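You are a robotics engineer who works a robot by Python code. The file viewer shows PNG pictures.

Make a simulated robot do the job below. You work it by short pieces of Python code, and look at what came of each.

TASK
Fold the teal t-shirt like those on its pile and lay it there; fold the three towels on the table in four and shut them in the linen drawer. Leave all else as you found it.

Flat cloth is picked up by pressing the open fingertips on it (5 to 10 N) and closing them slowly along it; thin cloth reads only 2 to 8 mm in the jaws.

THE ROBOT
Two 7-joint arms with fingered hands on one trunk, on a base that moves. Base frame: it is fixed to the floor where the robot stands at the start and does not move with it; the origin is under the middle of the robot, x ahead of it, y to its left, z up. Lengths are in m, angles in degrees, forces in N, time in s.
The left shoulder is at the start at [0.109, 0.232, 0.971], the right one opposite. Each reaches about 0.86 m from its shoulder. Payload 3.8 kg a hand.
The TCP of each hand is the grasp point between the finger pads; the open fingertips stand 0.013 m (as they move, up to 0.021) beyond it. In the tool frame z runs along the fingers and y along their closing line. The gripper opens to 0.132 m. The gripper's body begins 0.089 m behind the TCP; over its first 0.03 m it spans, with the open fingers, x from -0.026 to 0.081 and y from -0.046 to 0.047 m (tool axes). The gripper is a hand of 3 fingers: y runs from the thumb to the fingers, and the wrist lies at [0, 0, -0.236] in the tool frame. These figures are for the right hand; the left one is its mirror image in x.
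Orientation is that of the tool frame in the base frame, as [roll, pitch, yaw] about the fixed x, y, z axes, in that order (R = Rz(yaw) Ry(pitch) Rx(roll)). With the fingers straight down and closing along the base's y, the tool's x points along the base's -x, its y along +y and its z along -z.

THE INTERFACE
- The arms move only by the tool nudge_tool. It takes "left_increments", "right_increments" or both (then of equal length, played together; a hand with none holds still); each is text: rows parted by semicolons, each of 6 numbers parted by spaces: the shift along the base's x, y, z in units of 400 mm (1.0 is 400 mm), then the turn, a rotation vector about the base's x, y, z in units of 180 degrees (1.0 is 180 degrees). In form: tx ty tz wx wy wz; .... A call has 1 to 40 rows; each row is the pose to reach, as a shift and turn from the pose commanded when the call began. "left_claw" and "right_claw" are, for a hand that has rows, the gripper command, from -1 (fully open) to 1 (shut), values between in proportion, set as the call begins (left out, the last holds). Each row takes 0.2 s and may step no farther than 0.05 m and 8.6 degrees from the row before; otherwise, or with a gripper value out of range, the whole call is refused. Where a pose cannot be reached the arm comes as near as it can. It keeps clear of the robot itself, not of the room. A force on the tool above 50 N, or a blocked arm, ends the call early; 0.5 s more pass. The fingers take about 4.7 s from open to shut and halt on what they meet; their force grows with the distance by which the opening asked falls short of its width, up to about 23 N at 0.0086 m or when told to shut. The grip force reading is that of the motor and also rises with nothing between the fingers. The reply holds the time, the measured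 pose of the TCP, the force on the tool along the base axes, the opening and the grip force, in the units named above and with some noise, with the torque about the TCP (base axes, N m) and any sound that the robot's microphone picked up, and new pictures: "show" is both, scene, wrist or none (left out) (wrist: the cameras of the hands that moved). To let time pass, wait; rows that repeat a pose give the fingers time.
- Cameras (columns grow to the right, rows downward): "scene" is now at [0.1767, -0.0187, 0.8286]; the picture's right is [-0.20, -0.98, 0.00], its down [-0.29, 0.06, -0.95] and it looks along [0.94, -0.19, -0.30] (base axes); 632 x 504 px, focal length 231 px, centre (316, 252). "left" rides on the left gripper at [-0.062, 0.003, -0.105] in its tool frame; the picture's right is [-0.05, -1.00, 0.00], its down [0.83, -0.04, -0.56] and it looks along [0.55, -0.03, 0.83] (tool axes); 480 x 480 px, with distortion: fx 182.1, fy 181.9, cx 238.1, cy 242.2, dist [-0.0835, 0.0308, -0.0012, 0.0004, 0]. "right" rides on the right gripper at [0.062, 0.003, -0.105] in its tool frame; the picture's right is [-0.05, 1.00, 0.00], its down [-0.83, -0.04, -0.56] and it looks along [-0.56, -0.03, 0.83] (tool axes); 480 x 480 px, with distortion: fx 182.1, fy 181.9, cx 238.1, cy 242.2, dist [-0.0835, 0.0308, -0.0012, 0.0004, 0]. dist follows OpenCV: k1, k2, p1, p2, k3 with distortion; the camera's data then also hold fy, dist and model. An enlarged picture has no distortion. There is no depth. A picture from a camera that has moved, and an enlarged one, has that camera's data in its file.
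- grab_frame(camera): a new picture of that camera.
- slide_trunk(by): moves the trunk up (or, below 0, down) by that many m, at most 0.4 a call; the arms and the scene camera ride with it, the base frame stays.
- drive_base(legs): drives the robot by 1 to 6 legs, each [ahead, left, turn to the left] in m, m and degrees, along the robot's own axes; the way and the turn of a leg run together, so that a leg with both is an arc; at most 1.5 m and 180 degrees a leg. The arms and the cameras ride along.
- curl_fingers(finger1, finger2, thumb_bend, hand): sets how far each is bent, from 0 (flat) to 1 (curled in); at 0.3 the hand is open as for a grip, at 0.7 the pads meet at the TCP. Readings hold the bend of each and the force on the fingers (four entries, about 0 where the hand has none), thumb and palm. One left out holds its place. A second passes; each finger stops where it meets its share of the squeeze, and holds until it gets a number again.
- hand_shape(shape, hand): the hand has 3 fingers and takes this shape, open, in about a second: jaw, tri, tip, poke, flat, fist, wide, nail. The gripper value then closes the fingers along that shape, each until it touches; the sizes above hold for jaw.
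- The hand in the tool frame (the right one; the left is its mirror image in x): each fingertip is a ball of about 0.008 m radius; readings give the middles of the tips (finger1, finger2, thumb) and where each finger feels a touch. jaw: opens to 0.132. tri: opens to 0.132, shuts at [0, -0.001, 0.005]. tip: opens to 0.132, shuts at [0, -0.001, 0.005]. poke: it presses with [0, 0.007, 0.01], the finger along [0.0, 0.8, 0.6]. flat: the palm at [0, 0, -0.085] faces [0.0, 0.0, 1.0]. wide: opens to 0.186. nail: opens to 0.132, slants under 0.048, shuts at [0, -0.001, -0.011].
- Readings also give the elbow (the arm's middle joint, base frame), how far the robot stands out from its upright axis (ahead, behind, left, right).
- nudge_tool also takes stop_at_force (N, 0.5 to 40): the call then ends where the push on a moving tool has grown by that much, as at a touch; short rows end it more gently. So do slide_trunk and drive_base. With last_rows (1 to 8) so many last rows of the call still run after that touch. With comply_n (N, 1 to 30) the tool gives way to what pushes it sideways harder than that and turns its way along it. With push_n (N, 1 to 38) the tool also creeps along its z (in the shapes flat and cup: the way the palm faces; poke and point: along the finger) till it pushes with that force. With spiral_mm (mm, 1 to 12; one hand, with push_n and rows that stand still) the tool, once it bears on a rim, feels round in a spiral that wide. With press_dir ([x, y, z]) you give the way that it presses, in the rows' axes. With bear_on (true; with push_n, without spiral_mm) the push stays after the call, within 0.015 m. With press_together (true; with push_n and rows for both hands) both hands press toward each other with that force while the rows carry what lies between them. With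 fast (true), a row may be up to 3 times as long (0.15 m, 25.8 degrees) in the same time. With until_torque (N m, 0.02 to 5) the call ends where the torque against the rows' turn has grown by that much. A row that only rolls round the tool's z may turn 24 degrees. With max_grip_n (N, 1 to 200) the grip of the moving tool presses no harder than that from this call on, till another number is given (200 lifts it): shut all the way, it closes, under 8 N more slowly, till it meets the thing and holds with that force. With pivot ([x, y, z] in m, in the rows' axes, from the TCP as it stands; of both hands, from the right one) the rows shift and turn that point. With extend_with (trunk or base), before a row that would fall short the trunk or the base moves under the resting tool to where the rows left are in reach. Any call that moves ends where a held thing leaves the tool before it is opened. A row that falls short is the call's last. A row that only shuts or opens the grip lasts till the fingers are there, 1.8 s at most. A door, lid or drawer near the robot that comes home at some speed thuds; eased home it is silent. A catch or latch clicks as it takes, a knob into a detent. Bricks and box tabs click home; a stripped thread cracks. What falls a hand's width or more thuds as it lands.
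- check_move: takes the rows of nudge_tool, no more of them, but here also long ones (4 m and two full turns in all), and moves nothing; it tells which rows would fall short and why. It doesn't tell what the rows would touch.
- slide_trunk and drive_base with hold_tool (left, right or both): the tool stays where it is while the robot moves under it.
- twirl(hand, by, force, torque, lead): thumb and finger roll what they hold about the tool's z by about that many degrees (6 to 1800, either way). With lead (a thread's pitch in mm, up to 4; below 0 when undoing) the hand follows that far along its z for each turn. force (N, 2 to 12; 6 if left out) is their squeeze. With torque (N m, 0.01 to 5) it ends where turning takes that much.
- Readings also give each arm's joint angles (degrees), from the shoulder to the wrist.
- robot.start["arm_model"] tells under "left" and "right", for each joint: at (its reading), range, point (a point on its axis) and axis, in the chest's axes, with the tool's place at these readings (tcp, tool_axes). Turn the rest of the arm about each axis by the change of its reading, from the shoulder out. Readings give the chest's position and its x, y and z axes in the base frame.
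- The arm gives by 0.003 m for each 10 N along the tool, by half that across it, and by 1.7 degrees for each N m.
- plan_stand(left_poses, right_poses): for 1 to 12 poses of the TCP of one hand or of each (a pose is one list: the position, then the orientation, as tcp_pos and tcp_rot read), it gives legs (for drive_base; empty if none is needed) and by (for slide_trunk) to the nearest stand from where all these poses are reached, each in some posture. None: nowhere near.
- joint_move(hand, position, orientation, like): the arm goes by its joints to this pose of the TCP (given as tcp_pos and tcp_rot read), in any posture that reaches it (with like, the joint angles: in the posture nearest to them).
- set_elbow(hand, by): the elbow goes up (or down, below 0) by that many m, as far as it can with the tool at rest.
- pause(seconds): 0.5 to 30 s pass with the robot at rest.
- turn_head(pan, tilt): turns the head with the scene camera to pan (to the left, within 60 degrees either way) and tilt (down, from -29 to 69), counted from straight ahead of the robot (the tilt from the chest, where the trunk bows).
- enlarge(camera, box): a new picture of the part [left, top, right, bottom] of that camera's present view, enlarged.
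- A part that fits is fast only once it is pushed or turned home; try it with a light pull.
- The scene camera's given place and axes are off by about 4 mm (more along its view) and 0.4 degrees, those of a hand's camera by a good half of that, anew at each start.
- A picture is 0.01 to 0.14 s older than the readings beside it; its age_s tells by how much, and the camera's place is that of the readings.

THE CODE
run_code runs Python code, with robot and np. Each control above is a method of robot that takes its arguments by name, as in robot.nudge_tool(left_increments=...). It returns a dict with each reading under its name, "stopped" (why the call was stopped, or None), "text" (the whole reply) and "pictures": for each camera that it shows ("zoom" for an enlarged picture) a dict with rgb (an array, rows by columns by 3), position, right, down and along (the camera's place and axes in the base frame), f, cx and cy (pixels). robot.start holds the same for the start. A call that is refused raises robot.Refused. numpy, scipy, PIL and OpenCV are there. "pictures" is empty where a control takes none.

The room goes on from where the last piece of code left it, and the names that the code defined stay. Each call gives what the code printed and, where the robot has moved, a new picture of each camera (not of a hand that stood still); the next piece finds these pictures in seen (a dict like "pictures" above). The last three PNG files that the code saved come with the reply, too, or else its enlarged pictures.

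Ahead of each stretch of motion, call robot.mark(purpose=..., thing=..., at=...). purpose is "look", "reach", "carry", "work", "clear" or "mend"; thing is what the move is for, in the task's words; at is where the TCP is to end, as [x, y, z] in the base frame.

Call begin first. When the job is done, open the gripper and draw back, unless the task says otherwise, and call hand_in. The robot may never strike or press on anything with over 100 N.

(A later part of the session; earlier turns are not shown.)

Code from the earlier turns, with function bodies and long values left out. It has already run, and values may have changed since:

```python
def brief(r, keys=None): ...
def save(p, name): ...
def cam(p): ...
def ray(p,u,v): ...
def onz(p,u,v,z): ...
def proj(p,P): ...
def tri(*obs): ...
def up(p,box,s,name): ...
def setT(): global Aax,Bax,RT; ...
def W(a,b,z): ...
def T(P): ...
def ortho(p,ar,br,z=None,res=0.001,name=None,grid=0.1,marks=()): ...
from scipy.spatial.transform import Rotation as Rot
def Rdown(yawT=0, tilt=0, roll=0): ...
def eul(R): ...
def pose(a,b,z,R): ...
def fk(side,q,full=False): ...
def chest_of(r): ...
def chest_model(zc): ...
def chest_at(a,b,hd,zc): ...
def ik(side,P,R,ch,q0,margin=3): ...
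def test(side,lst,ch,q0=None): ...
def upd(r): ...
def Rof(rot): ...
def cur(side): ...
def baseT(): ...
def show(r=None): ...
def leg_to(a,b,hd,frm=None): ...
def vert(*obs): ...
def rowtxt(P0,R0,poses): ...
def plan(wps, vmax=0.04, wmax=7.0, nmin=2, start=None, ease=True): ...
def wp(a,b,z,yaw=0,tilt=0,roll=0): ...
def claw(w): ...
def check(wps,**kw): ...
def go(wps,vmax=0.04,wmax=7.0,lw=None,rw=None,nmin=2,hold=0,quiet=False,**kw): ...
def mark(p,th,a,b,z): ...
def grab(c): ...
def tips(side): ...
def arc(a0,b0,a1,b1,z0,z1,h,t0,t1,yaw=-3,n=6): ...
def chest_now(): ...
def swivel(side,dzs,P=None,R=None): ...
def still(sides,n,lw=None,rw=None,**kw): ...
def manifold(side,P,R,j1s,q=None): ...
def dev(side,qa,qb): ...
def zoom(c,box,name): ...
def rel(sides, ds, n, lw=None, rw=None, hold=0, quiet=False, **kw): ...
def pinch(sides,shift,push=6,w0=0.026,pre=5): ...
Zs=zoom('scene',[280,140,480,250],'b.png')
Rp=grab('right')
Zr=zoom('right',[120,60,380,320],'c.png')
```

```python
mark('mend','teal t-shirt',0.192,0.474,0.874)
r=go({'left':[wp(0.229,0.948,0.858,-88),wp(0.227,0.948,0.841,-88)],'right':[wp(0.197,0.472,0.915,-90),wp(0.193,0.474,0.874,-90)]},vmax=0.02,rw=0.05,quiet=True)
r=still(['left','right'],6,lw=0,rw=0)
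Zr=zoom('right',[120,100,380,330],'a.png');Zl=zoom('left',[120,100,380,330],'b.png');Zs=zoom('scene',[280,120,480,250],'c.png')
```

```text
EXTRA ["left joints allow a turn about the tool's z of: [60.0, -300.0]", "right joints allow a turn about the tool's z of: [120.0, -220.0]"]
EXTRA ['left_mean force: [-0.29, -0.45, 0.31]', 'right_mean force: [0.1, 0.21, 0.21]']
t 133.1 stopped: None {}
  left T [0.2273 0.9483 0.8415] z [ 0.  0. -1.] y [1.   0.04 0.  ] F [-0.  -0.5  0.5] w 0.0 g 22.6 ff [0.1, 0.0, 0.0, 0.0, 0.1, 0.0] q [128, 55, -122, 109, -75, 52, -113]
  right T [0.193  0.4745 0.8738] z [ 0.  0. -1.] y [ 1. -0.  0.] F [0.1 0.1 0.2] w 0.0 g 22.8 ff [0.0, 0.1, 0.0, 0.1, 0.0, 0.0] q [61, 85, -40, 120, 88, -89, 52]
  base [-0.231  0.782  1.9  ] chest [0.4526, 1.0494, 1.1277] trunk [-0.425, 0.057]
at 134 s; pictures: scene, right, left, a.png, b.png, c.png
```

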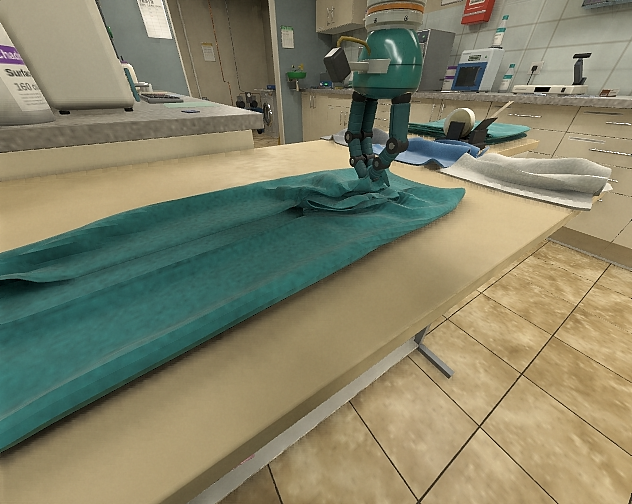

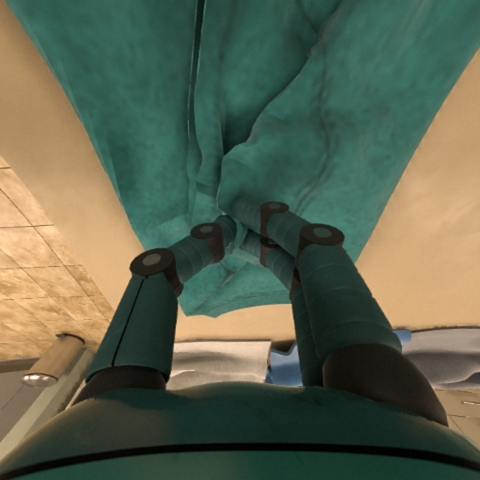

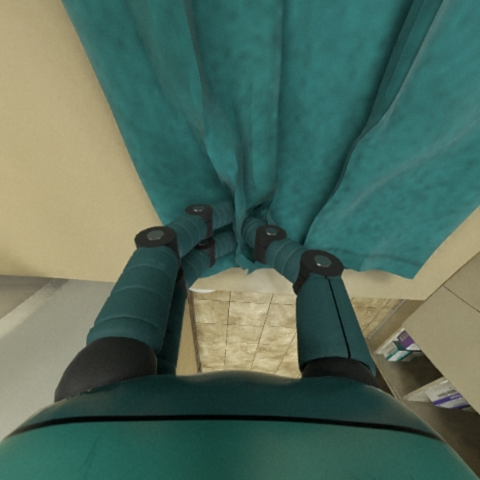

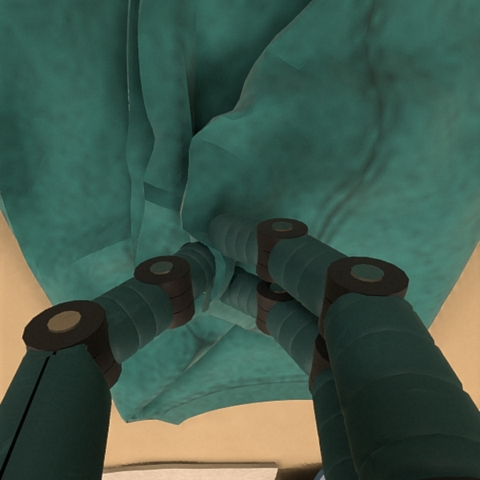

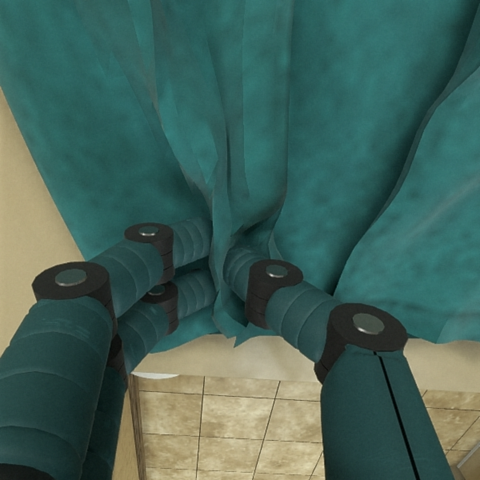

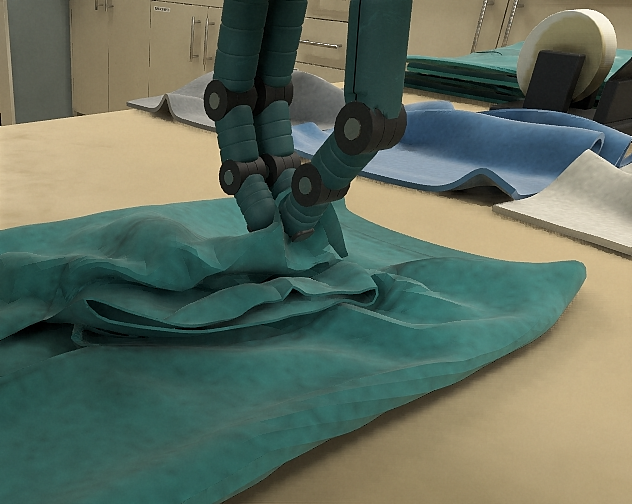

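```python
mark('mend','teal t-shirt',0.27,0.425,0.865)
r=go({'left':[wp(0.25,0.952,0.852,-88),wp(0.305,0.962,0.852,-88)],'right':[wp(0.22,0.458,0.872,-90),wp(0.275,0.428,0.866,-90)]},vmax=0.015)
ortho(grab('right'),(0.05,0.42),(0.25,0.65),z=0.83,res=0.0005,grid=0.05,name='a.png');ortho(grab('left'),(0.03,0.4),(0.78,1.05),z=0.826,res=0.0005,grid=0.05,name='b.png');Zs=zoom('scene',[240,120,480,270],'c.png')
```

```text
EXTRA ["left joints allow a turn about the tool's z of: [40.0, -310.0]", "right joints allow a turn about the tool's z of: [130.0, -200.0]"]
t 135.7 stopped: None {}
  left T [0.3049 0.9625 0.8518] z [ 0.  0. -1.] y [1.   0.03 0.  ] F [-0.3 -0.3  0.1] w 0.0 g 23.1 ff [0.0, 0.0, 0.0, 0.0, 0.0, 0.1] q [123, 52, -117, 89, -67, 58, -129]
  right T [0.2749 0.428  0.8655] z [ 0.  0. -1.] y [ 1. -0.  0.] F [-0.   0.9  0.4] w 0.0 g 23.1 ff [0.1, 0.0, 0.0, 0.0, 0.0, 0.0] q [66, 78, -43, 98, 85, -91, 36]
  base [-0.231  0.782  1.9  ] chest [0.4519, 1.0493, 1.1291] trunk [-0.425, 0.057]
at 136 s; pictures: scene, right, left, a.png, b.png, c.png
```

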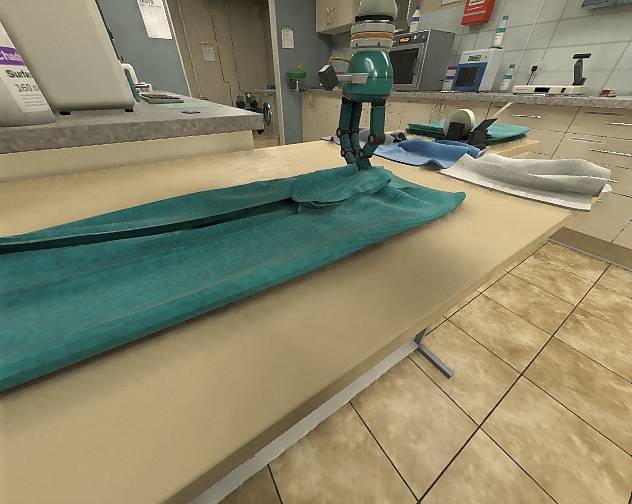

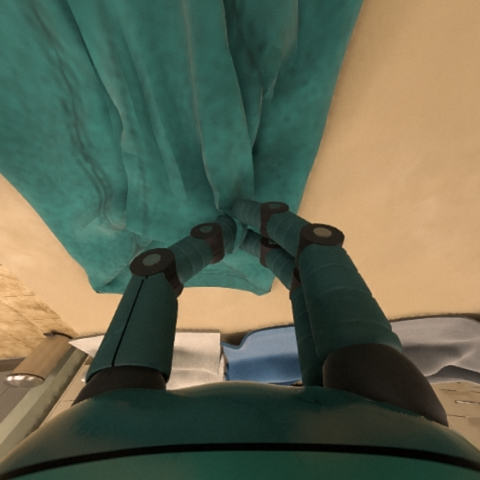

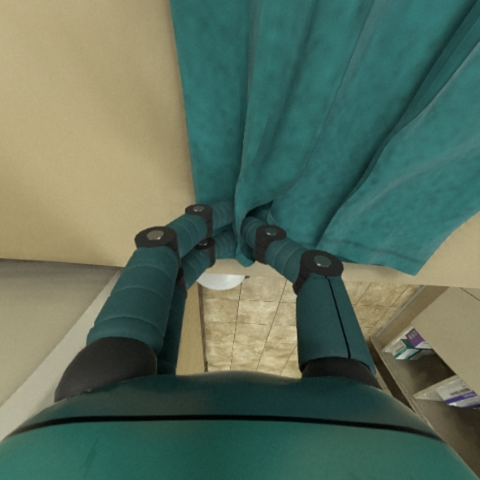

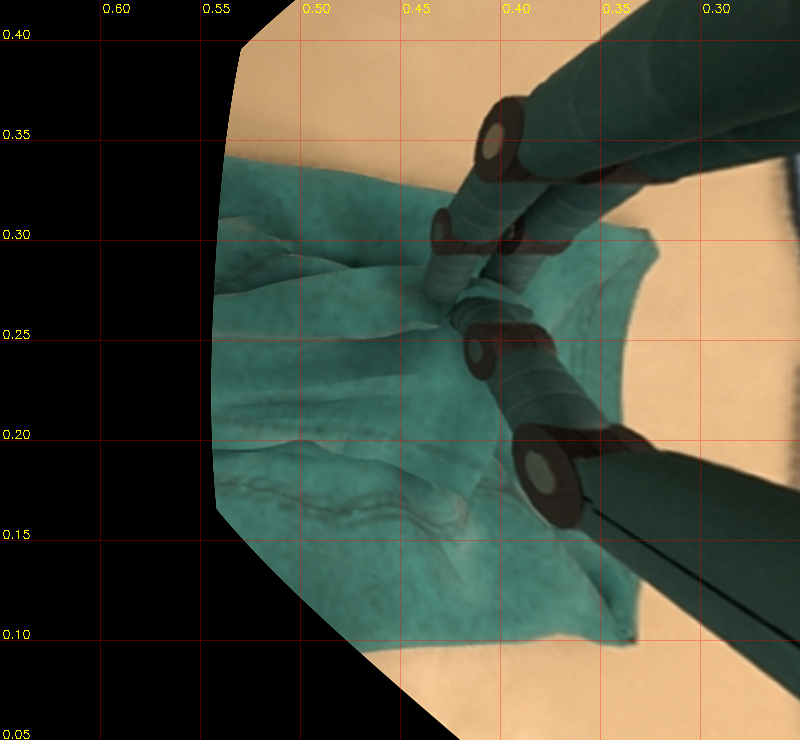

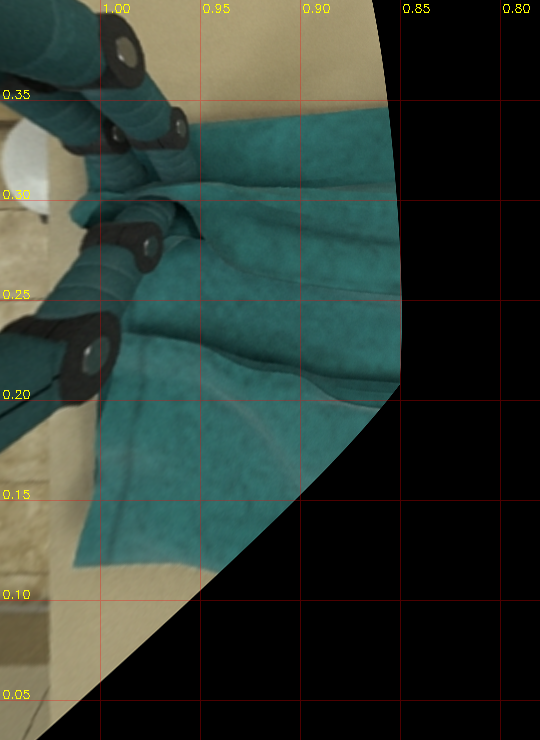

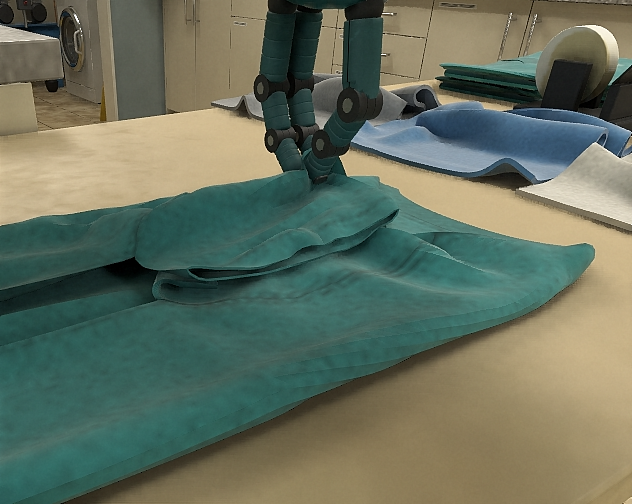

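```python
wps={'right':[wp(0.34,0.43,0.895,-90,0,5),wp(0.445,0.435,0.915,-90,0,12),wp(0.475,0.445,0.875,-90,0,15)]}
c=check(wps,vmax=0.025)
if 'every row' in c['text']:
    mark('mend','teal t-shirt',0.475,0.445,0.875)
    r=go(wps,vmax=0.025)
    ortho(grab('right'),(0.05,0.6),(0.25,0.7),z=0.826,res=0.0007,grid=0.05,name='a.png');Zs=zoom('scene',[180,110,480,300],'c.png')
```

```text
11 rows: every row is in reach
right fingertips at the last pose, as now bent (base frame): [[0.976, 0.493, 0.871], [0.968, 0.47, 0.871], [0.96, 0.486, 0.869]]
EXTRA ["right joints allow a turn about the tool's z of: [160.0, -190.0]"]
t 138.5 stopped: None {}
  left T [0.3047 0.9624 0.8518] z [ 0.  0. -1.] y [1.   0.03 0.  ] F [ 0.1 -0.6 -0.2] w 0.0 g 23.3 ff [0.0, 0.0, 0.1, 0.0, 0.0, 0.0] q [124, 52, -118, 90, -67, 58, -129]
  right T [0.475  0.4445 0.8752] z [ 0.26 -0.01 -0.96] y [0.96 0.01 0.26] F [-0.3  1.1 -0.2] w 0.0 g 23.2 ff [0.0, 0.0, 0.1, 0.0, 0.0, 0.0] q [86, 54, -48, 54, 70, -80, 16]
  base [-0.231  0.782  1.9  ] chest [0.4525, 1.0491, 1.1277] trunk [-0.425, 0.057]
at 139 s; pictures: scene, right, a.png, c.png
```

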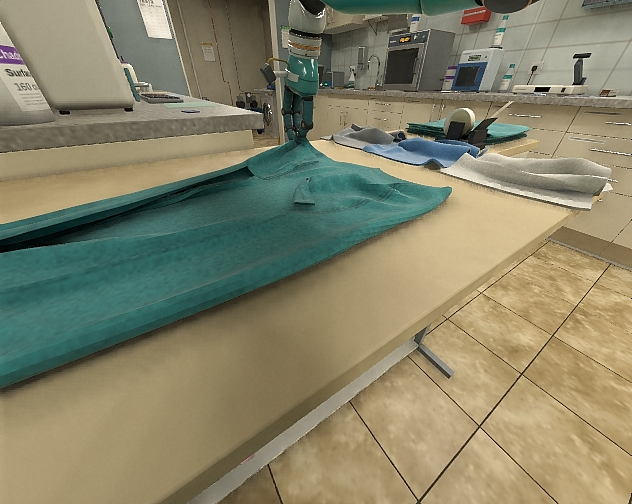

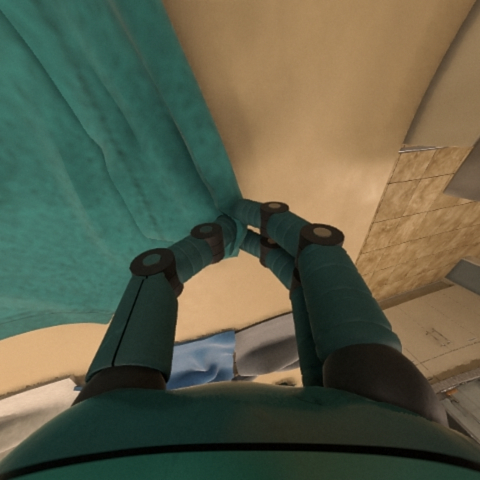

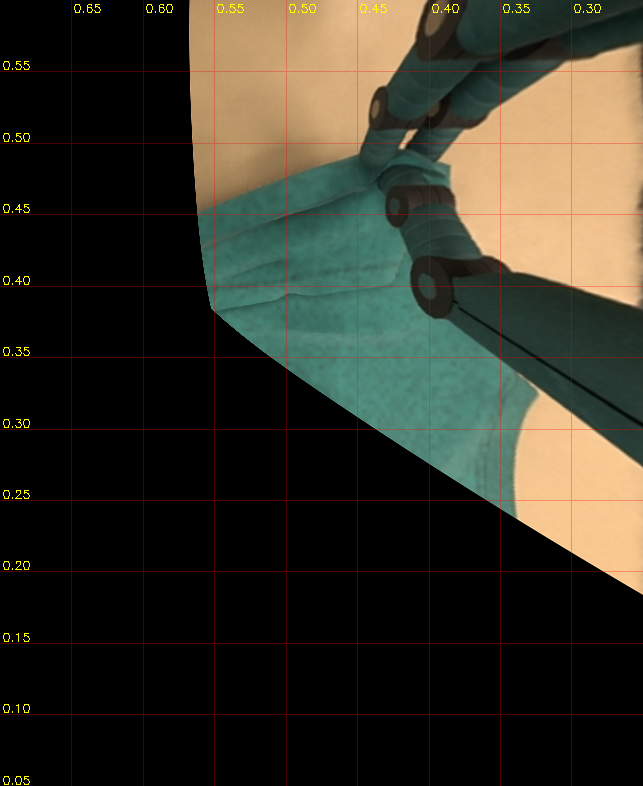

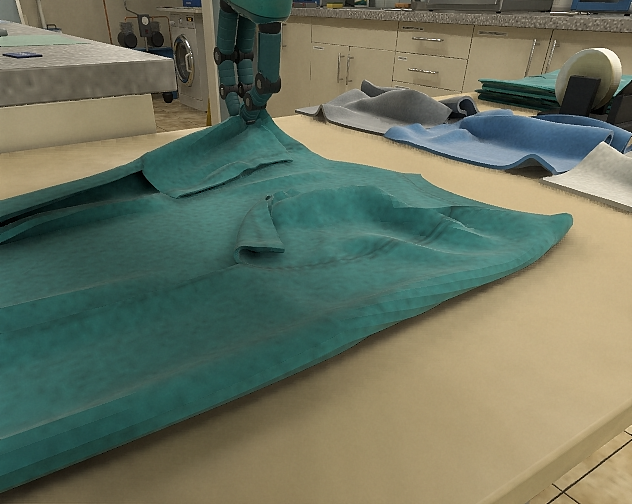

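```python
wps={'right':[wp(0.42,0.44,0.888,-90,0,20),wp(0.35,0.435,0.885,-90,0,30),wp(0.295,0.432,0.868,-90,0,42)]}
c=check(wps,vmax=0.02)
if 'every row' in c['text']:
    mark('work','teal t-shirt',0.295,0.432,0.868)
    r=go(wps,vmax=0.02)
    ortho(grab('right'),(0.05,0.5),(0.25,0.7),z=0.828,res=0.0007,grid=0.05,name='a.png');Zs=zoom('scene',[180,110,480,300],'c.png')
```

```text
10 rows: every row is in reach
right fingertips at the last pose, as now bent (base frame): [[0.805, 0.547, 0.867], [0.797, 0.524, 0.868], [0.792, 0.539, 0.86]]
EXTRA ["right joints allow a turn about the tool's z of: [290.0, -250.0]"]
t 141.1 stopped: None {}
  left T [0.3048 0.9627 0.8516] z [ 0.  0. -1.] y [1.   0.03 0.  ] F [ 0.2 -0.1 -0.2] w 0.0 g 22.9 ff [0.0, 0.0, 0.0, 0.0, 0.0, 0.0] q [124, 52, -118, 90, -67, 58, -129]
  right T [0.2955 0.4327 0.8682] z [ 0.67  0.   -0.75] y [ 0.75 -0.01  0.67] F [0.7 0.8 0.4] w 0.0 g 23.3 ff [0.1, 0.1, 0.0, 0.1, 0.0, 0.1] q [41, 94, -36, 126, 42, -51, 69]
  base [-0.231  0.782  1.9  ] chest [0.4528, 1.0491, 1.1272] trunk [-0.425, 0.057]
at 141 s; pictures: scene, right, a.png, c.png
```

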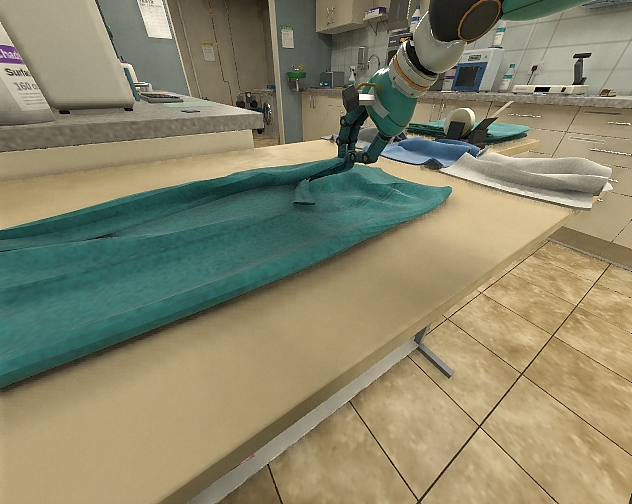

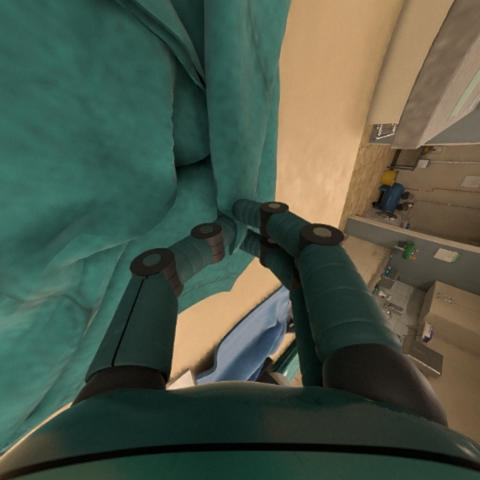

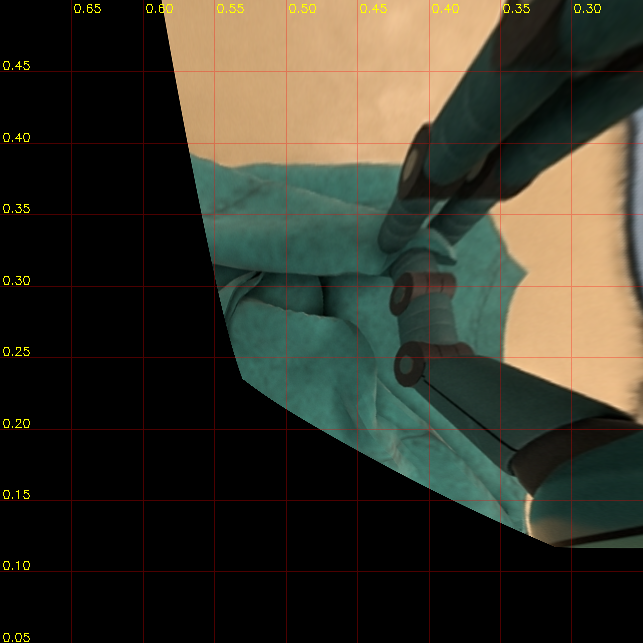

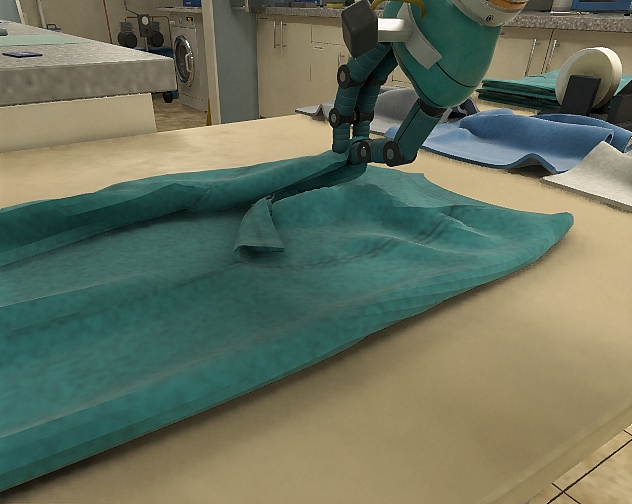

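```python
r=go({'right':[wp(0.284,0.432,0.862,-90,0,46)]},vmax=0.01,wmax=3,quiet=True)
mark('clear','teal t-shirt',0.22,0.44,0.96)
r=rel(['right'],{'right':(0,0,0.003)},4,rw=0.02,quiet=True)
r=go({'right':[wp(0.262,0.433,0.88,-90,0,40),wp(0.225,0.46,0.97,-90,0,0)]},vmax=0.03,quiet=True)
mark('work','teal t-shirt',0.30,0.96,0.838)
r=go({'left':[wp(0.30,0.96,0.841,-88)]},vmax=0.01,quiet=True)
r=rel(['left'],{},1,hold=3,push_n=3)
r=rel(['left'],{},1,hold=8,lw=0.062,push_n=3)
ortho(grab('right'),(0.03,0.45),(0.25,0.7),z=0.826,res=0.0007,grid=0.05,name='a.png');ortho(grab('left'),(0.03,0.42),(0.78,1.05),z=0.826,res=0.0005,grid=0.05,name='b.png');
```

```text
EXTRA ["right joints allow a turn about the tool's z of: [290.0, -260.0]"]
EXTRA ["right joints allow a turn about the tool's z of: [120.0, -220.0]"]
EXTRA ["left joints allow a turn about the tool's z of: [40.0, -310.0]"]
EXTRA ['left_mean force: [0.96, -0.27, 1.58]', 'right_mean force: [0.04, 0.27, 0.09]']
t 147.7 stopped: None {}
  left T [0.3003 0.96   0.8402] z [ 0.  0. -1.] y [1.   0.03 0.  ] F [ 0.8 -0.   1.7] w 0.0 g 23.2 ff [0.0, 0.0, 0.0, 0.0, 0.0, 0.1] q [123, 51, -118, 90, -68, 57, -127]
  right T [0.225  0.4599 0.9696] z [ 0.01  0.   -1.  ] y [1.   0.   0.01] F [-0.   0.3  0.2] w 0.0194 g 0.1 ff [0.1, 0.1, 0.1, 0.1, 0.0, 0.0] q [72, 85, -35, 111, 96, -101, 47]
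  base [-0.231  0.782  1.9  ] chest [0.4523, 1.0492, 1.1281] trunk [-0.425, 0.057]
EXTRA ['left_mean force: [0.49, -0.19, 0.15]', 'right_mean force: [0.08, 0.27, 0.08]']
t 154.5 stopped: None {}
  left T [0.3002 0.9599 0.8398] z [ 0.  0. -1.] y [1.   0.03 0.  ] F [0.5 0.1 0.3] w 0.0398 g 0.4 ff [0.0, 0.1, 0.0, 0.0, 0.0, 0.0] q [123, 51, -118, 90, -68, 57, -127]
  right T [0.2251 0.4599 0.9696] z [ 0.01  0.   -1.  ] y [1.   0.   0.01] F [-0.1  0.3  0. ] w 0.0194 g 0.0 ff [0.0, 0.1, 0.0, 0.0, 0.0, 0.1] q [72, 85, -35, 111, 96, -101, 47]
  base [-0.231  0.782  1.9  ] chest [0.4524, 1.0492, 1.1281] trunk [-0.425, 0.057]
at 155 s; pictures: scene, right, left, a.png, b.png
```

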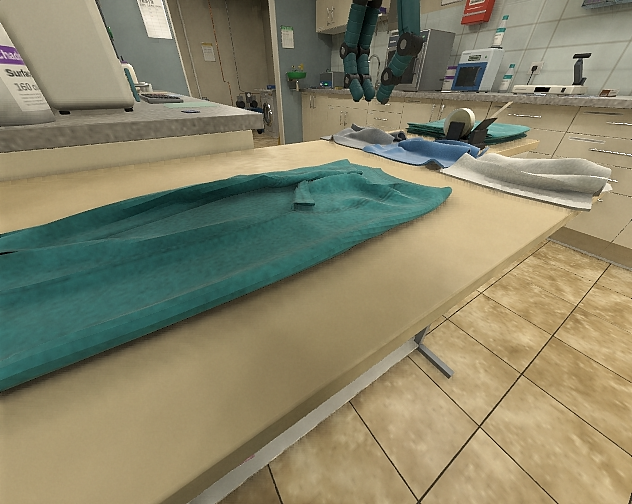

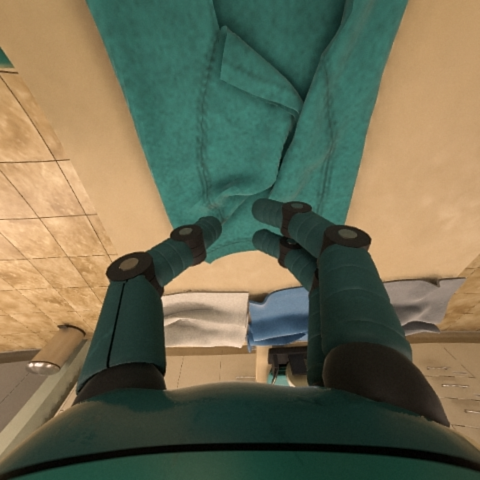

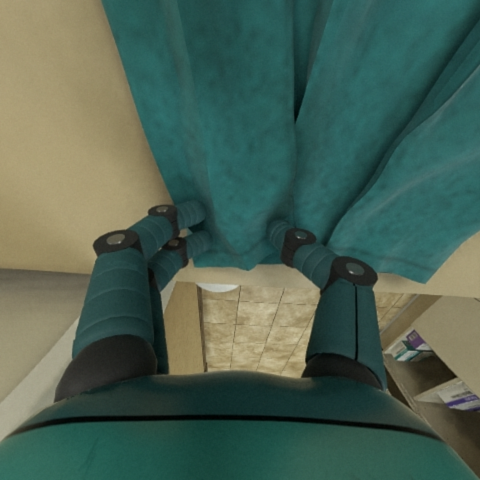

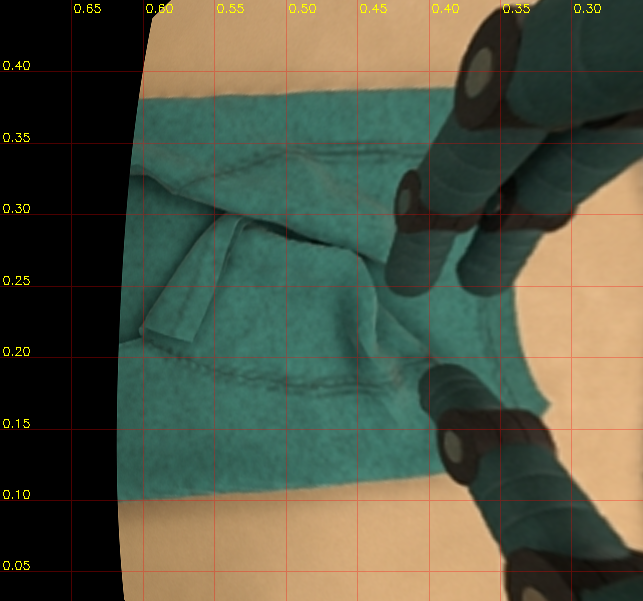

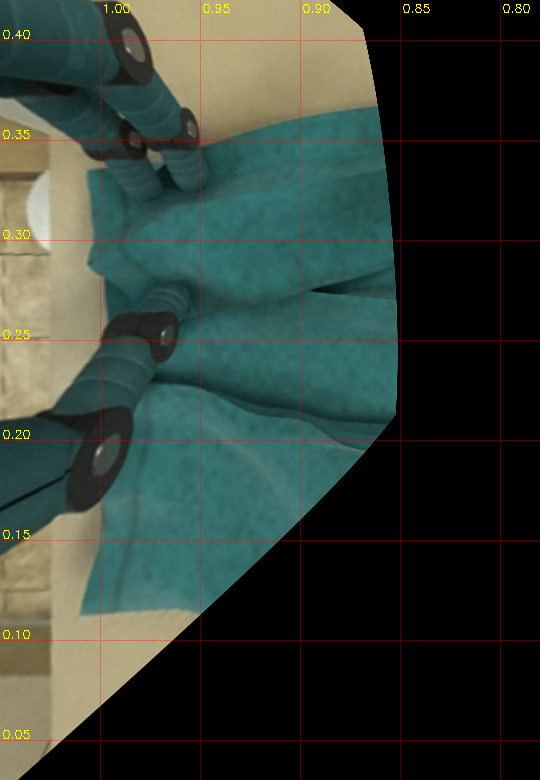

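```python
mark('work','teal t-shirt',0.315,0.96,0.836)
r=rel(['left'],{'left':(0,0,-0.0045)},2,hold=1,lw=0.04)
r=rel(['left'],{'left':(0.016,0,0)},6,hold=1,lw=0.072)
r=go({'left':[wp(0.31,0.95,0.87,-88),wp(0.27,0.90,0.96,-88)]},vmax=0.03,quiet=True)
ortho(grab('left'),(0.03,0.42),(0.7,1.05),z=0.826,res=0.0005,grid=0.05,name='b.png');ortho(grab('scene'),(0.0,0.5),(0.2,1.05),z=0.823,name='c.png');
```

```text
t 155.7 stopped: None {}
  left T [0.3004 0.9597 0.8361] z [ 0.  0. -1.] y [1.   0.03 0.  ] F [-0.1 -0.1  2.5] w 0.0401 g 0.1 ff [0.1, 0.1, 0.0, 0.0, 0.2, 0.1] q [122, 51, -118, 90, -68, 56, -127]
  right T [0.2249 0.4599 0.9697] z [ 0.01  0.   -1.  ] y [1.   0.   0.01] F [-0.   0.3  0. ] w 0.0194 g 0.0 ff [0.0, 0.1, 0.1, 0.0, 0.0, 0.0] q [72, 85, -35, 111, 96, -101, 47]
  base [-0.231  0.782  1.9  ] chest [0.4522, 1.0492, 1.1281] trunk [-0.425, 0.057]
t 157.5 stopped: None {}
  left T [0.3157 0.9597 0.836 ] z [-0.  0. -1.] y [1.   0.03 0.  ] F [-0.7  0.1  2.3] w 0.058 g 1.5 ff [0.1, 0.0, 0.1, 0.0, 0.1, 0.0] q [121, 50, -117, 85, -67, 58, -130]
  right T [0.2249 0.46   0.9697] z [ 0.01  0.   -1.  ] y [1.   0.   0.01] F [-0.   0.1  0.1] w 0.0194 g 0.0 ff [0.0, 0.1, 0.0, 0.1, 0.1, 0.0] q [72, 85, -35, 111, 96, -101, 47]
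  base [-0.231  0.782  1.9  ] chest [0.4521, 1.0493, 1.1281] trunk [-0.425, 0.057]
EXTRA ["left joints allow a turn about the tool's z of: [50.0, -310.0]"]
at 159 s; pictures: scene, left, b.png, c.png
```

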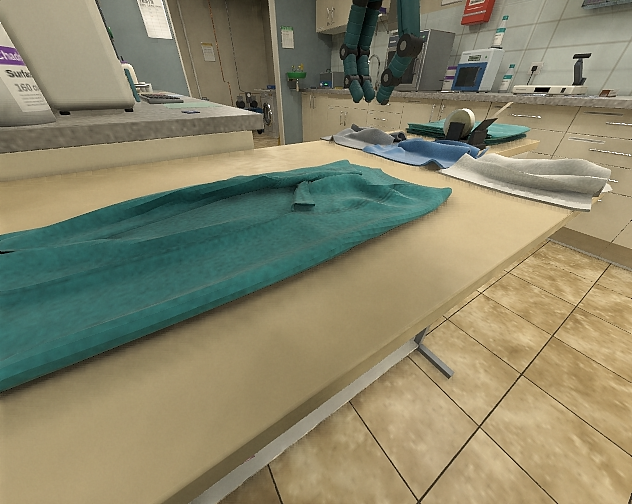

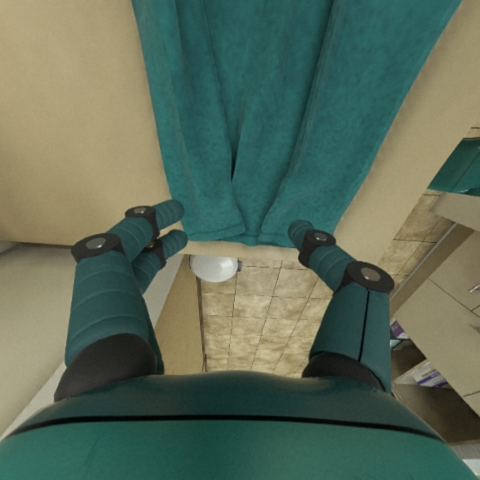

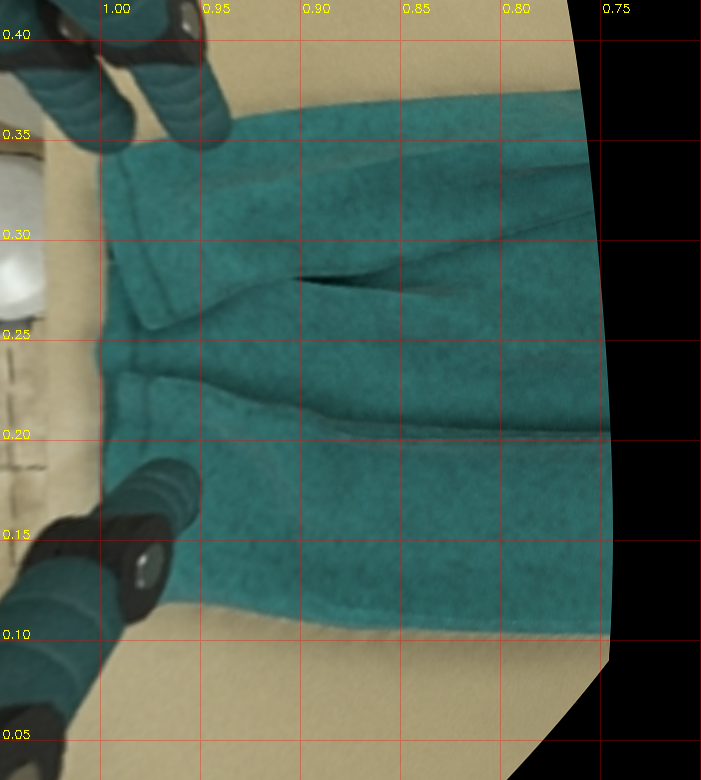

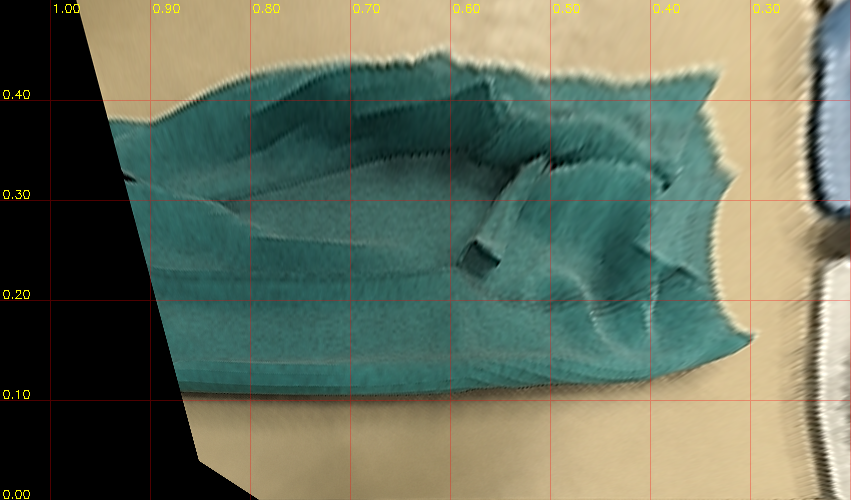

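```python
def equiv(p,base):
    # pose p (table frame) as seen from a planned base -> same pose relative to the present base
    a0,b0,h0=baseT(); a1,b1,h1=base; Rz=Rot.from_euler('z',h0-h1,degrees=True).as_matrix()
    P,R=p; d=P-W(a1,b1,0); return (W(a0,b0,0)+Rz@d, Rz@R)
def checkseq(seq,quiet=False):
    # seq: list of (base,{side:pose}); one long row each (split when the turn is large)
    sides=list(seq[0][1]); rows={s:[equiv(d[s],b) for b,d in seq] for s in sides}
    r=robot.check_move(**{s+'_increments':rowtxt(*cur(s),rows[s]) for s in sides})
    t='\n'.join(l for l in r['text'].split('\n') if 'fingertips' not in l)
    if not quiet: print(t)
    return t
for h,ab,db0 in ((0,-0.24,0.08),(20,-0.25,0.19),(35,-0.26,0.23),(50,-0.27,0.30)):
  for ly in (0,180):
    B0=(ab,0.965-db0,h); B1=(ab,0.965-db0-0.36,h)
    seq=[(B0,{'left':wp(0.145,0.965,0.95,(ly-88+h)/2 if ly else -40),'right':wp(0.325,0.965,0.95,-40)}),
         (B0,{'left':wp(0.145,0.965,0.835,ly),'right':wp(0.325,0.965,0.835,0)}),
         (B0,{'left':wp(0.145,0.86,1.0,ly),'right':wp(0.325,0.86,1.0,0)}),
         (B1,{'left':wp(0.145,0.385,0.865,ly,0,20 if ly==0 else -20),'right':wp(0.325,0.385,0.865,0,0,20)})]
    print('heading',h,'left yaw',ly); checkseq(seq)
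```

```text
heading 0 left yaw 0
every row is in reach
heading 0 left yaw 180
left hand would fall short: row 2, 3, 4 (row 2: joint 7 at its end (1 is at the shoulder); short by 0.003 m and 5.0 degrees; another posture of the arm reaches the last pose; with extend_with the robot looks for a place from which the rows are in reach)
heading 20 left yaw 0
every row is in reach
heading 20 left yaw 180
left hand would fall short: row 2, 3, 4 (row 2: joint 7 at its end (1 is at the shoulder); short by 0.016 m and 33.0 degrees; another posture of the arm reaches the last pose; with extend_with the robot looks for a place from which the rows are in reach)
heading 35 left yaw 0
every row is in reach
heading 35 left yaw 180
left hand would fall short: row 2, 3, 4 (row 2: joint 7 at its end (1 is at the shoulder); short by 0.024 m and 51.0 degrees; another posture of the arm reaches the last pose; with extend_with the robot looks for a place from which the rows are in reach)
heading 50 left yaw 0
every row is in reach
heading 50 left yaw 180
left hand would fall short: row 2, 3, 4 (row 2: joint 7 at its end (1 is at the shoulder); short by 0.034 m and 75.0 degrees; another posture of the arm reaches the last pose; with extend_with the robot looks for a place from which the rows are in reach)
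at 159 s; pictures: scene
```

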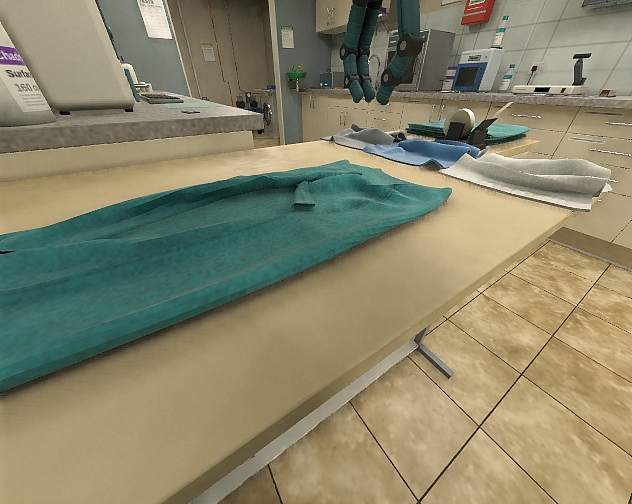

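```python
db=0.11
wps={'left':[wp(0.19,0.88,0.95,-45),wp(0.143,0.968-db,0.90,0,3)],'right':[wp(0.33,0.66,0.97,-45),wp(0.325,0.968-db,0.90,0,-3)]}
c=check(wps,wmax=7.5)
if 'every row' in c['text']:
    mark('reach','teal t-shirt',0.325,0.968,0.90)
    r=go(wps,wmax=7.5,lw=0.03,rw=0.03,quiet=True)
    a0,b0,h0=baseT()
    r=upd(robot.drive_base(legs=[leg_to(a0,b0+db,h0)])); show(r)
    ortho(grab('right'),(0.05,0.42),(0.78,1.08),z=0.826,res=0.0005,grid=0.05,name='a.png',marks=[t[:2] for t in tips('right')]);ortho(grab('left'),(0.05,0.42),(0.78,1.08),z=0.826,res=0.0005,grid=0.05,name='b.png',marks=[t[:2] for t in tips('left')])
```

```text
13 rows: every row is in reach
left fingertips at the last pose, as now bent (base frame): [[0.835, 1.026, 0.895], [0.813, 1.035, 0.894], [0.791, 0.947, 0.896]]
right fingertips at the last pose, as now bent (base frame): [[0.972, 0.945, 0.896], [0.994, 0.936, 0.895], [0.969, 0.906, 0.896]]
EXTRA ["left joints allow a turn about the tool's z of: [170.0, -200.0]", "right joints allow a turn about the tool's z of: [200.0, -140.0]"]
t 164.1 stopped: None {}
  left T [0.1435 0.9685 0.8993] z [ 0.05 -0.   -1.  ] y [ 0.  1. -0.] F [ 0.1 -0.2  0.1] w 0.0309 g 0.0 ff [0.0, 0.0, 0.0, 0.1, 0.0, 0.0] q [146, 44, -124, 124, -72, 44, -2]
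  right T [0.3256 0.9681 0.9007] z [-0.05  0.   -1.  ] y [0.01 1.   0.  ] F [0.1 0.3 0. ] w 0.0291 g 0.1 ff [0.0, 0.1, 0.0, 0.0, 0.1, 0.0] q [106, 18, -66, 54, 84, -95, -30]
  base [-0.233  0.897  2.   ] chest [0.4934, 1.1523, 1.1285] trunk [-0.425, 0.056]
at 164 s; pictures: scene, right, left, a.png, b.png
```

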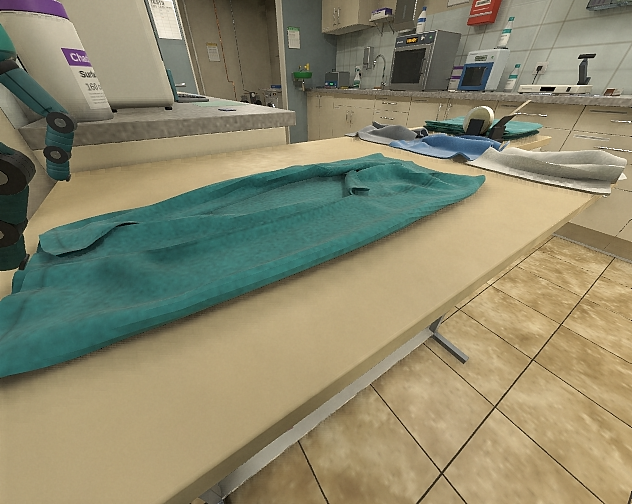

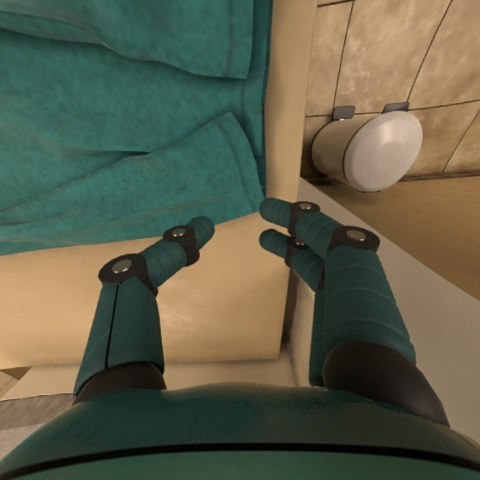

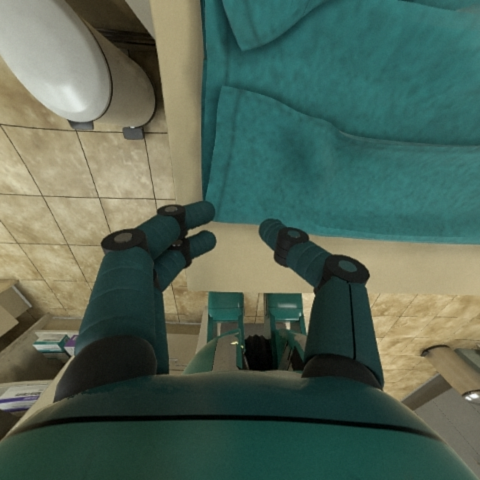

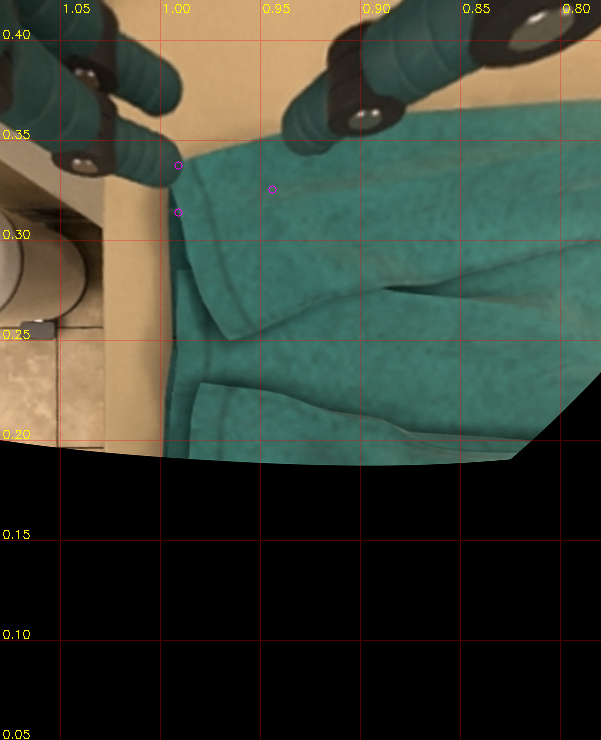

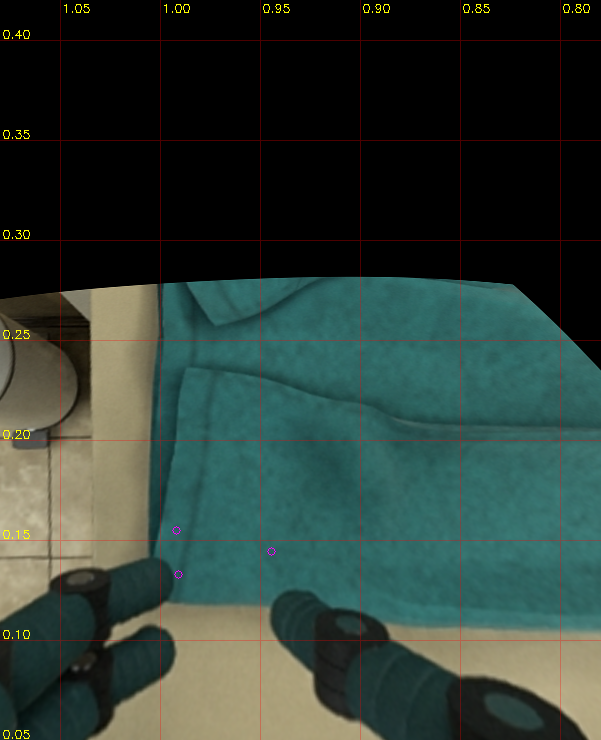

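```python
mark('reach','teal t-shirt',0.322,0.962,0.84)
r=go({'left':[wp(0.143,0.968,0.841,0,2)],'right':[wp(0.323,0.962,0.841,0,-2)]},vmax=0.025,quiet=True)
mark('work','teal t-shirt',0.34,0.86,0.97)
r=pinch(['left','right'],{'left':(0,-0.010,0),'right':(0,-0.010,0)},w0=0.03)
wps={'left':[wp(0.141,0.945,0.87,0,2),wp(0.138,0.91,0.92,0,2)],'right':[wp(0.332,0.94,0.87,0,-2),wp(0.345,0.905,0.92,0,-2)]}
r=go(wps,vmax=0.02)
```

```text
EXTRA ["left joints allow a turn about the tool's z of: [170.0, -190.0]", "right joints allow a turn about the tool's z of: [200.0, -140.0]"]
EXTRA ['left_mean force: [-0.07, 0.08, 3.46]', 'right_mean force: [0.18, 0.08, 3.17]']
t 169.2 stopped: None {}
  left T [0.1431 0.9598 0.8372] z [ 0.04 -0.   -1.  ] y [0. 1. 0.] F [0.6 1.  4.2] w 0.0015 g 23.3 ff [0.0, 0.0, 0.0, 0.0, 0.1, 0.0] q [139, 37, -126, 120, -80, 39, 5]
  right T [0.3218 0.9541 0.8346] z [-0.04 -0.   -1.  ] y [-0.  1. -0.] F [0.4 1.2 4.1] w 0.0 g 22.8 ff [0.0, 0.1, 0.0, 0.0, 0.1, 0.0] q [100, 18, -67, 58, 80, -90, -30]
  base [-0.233  0.898  2.   ] chest [0.4933, 1.1539, 1.1284] trunk [-0.425, 0.056]
EXTRA ["left joints allow a turn about the tool's z of: [180.0, -220.0]", "right joints allow a turn about the tool's z of: [200.0, -140.0]"]
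t 170.9 stopped: None {}
  left T [0.1375 0.9092 0.9184] z [ 0.03  0.01 -1.  ] y [0.   1.   0.01] F [ 0.2 -0.2 -0.4] w 0.0015 g 23.2 ff [0.0, 0.0, 0.1, 0.1, 0.1, 0.1] q [145, 37, -115, 117, -65, 51, -1]
  right T [0.3456 0.9046 0.9189] z [-0.03 -0.   -1.  ] y [-0.  1.  0.] F [ 0.1  0.3 -0.3] w 0.0 g 22.9 ff [0.0, 0.0, 0.0, 0.0, 0.1, 0.1] q [104, 27, -63, 62, 83, -98, -33]
  base [-0.233  0.898  2.   ] chest [0.4936, 1.1537, 1.1285] trunk [-0.425, 0.056]
at 171 s; pictures: scene, right, left
```

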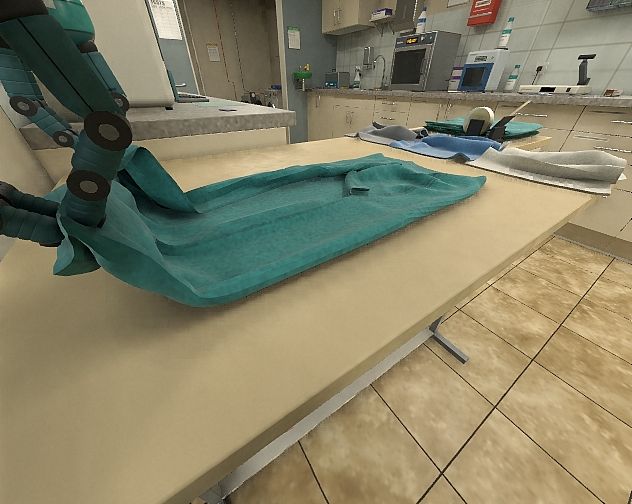

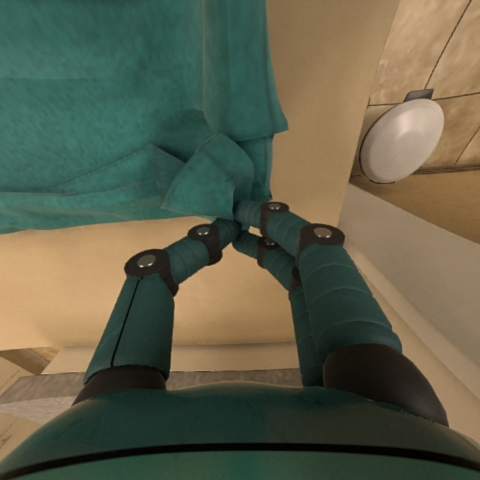

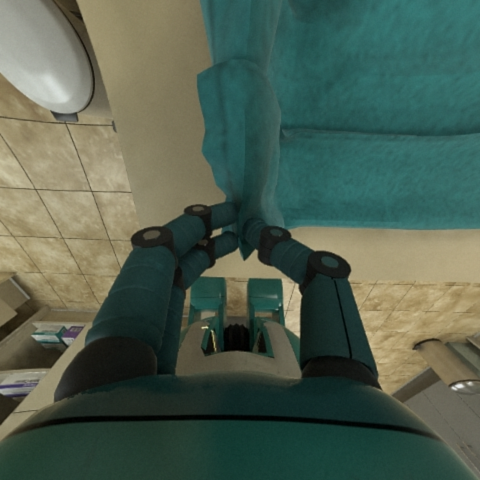

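```python
wps={'left':[wp(0.136,0.865,0.975,0,2),wp(0.134,0.83,1.01,0,2)],'right':[wp(0.353,0.86,0.975,0,-2),wp(0.358,0.825,1.01,0,-2)]}
c=check(wps,vmax=0.025)
if 'every row' in c['text']:
    mark('work','teal t-shirt',0.358,0.825,1.01)
    r=go(wps,vmax=0.025); Zs=zoom('scene',[0,0,400,320],'a.png')
```

```text
6 rows: every row is in reach
left fingertips at the last pose, as now bent (base frame): [[0.803, 0.969, 1.005], [0.78, 0.975, 1.004], [0.785, 0.955, 1.006]]
right fingertips at the last pose, as now bent (base frame): [[0.985, 0.889, 1.005], [1.007, 0.878, 1.004], [0.992, 0.873, 1.005]]
EXTRA ["left joints allow a turn about the tool's z of: [180.0, -200.0]", "right joints allow a turn about the tool's z of: [210.0, -130.0]"]
t 173.3 stopped: None {}
  left T [0.1339 0.8305 1.0096] z [ 0.03 -0.01 -1.  ] y [ 0.    1.   -0.01] F [ 0.1  0.1 -0.1] w 0.0015 g 22.9 ff [0.0, 0.0, 0.0, 0.1, 0.1, 0.0] q [151, 31, -104, 103, -52, 63, -6]
  right T [0.3582 0.8244 1.0091] z [-0.04  0.   -1.  ] y [0. 1. 0.] F [ 0.1  0.1 -0.1] w 0.0 g 22.9 ff [0.0, 0.1, 0.0, 0.1, 0.0, 0.0] q [110, 39, -64, 64, 92, -104, -38]
  base [-0.233  0.898  2.   ] chest [0.4932, 1.1536, 1.129] trunk [-0.425, 0.056]
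at 173 s; pictures: scene, right, left, a.png
```

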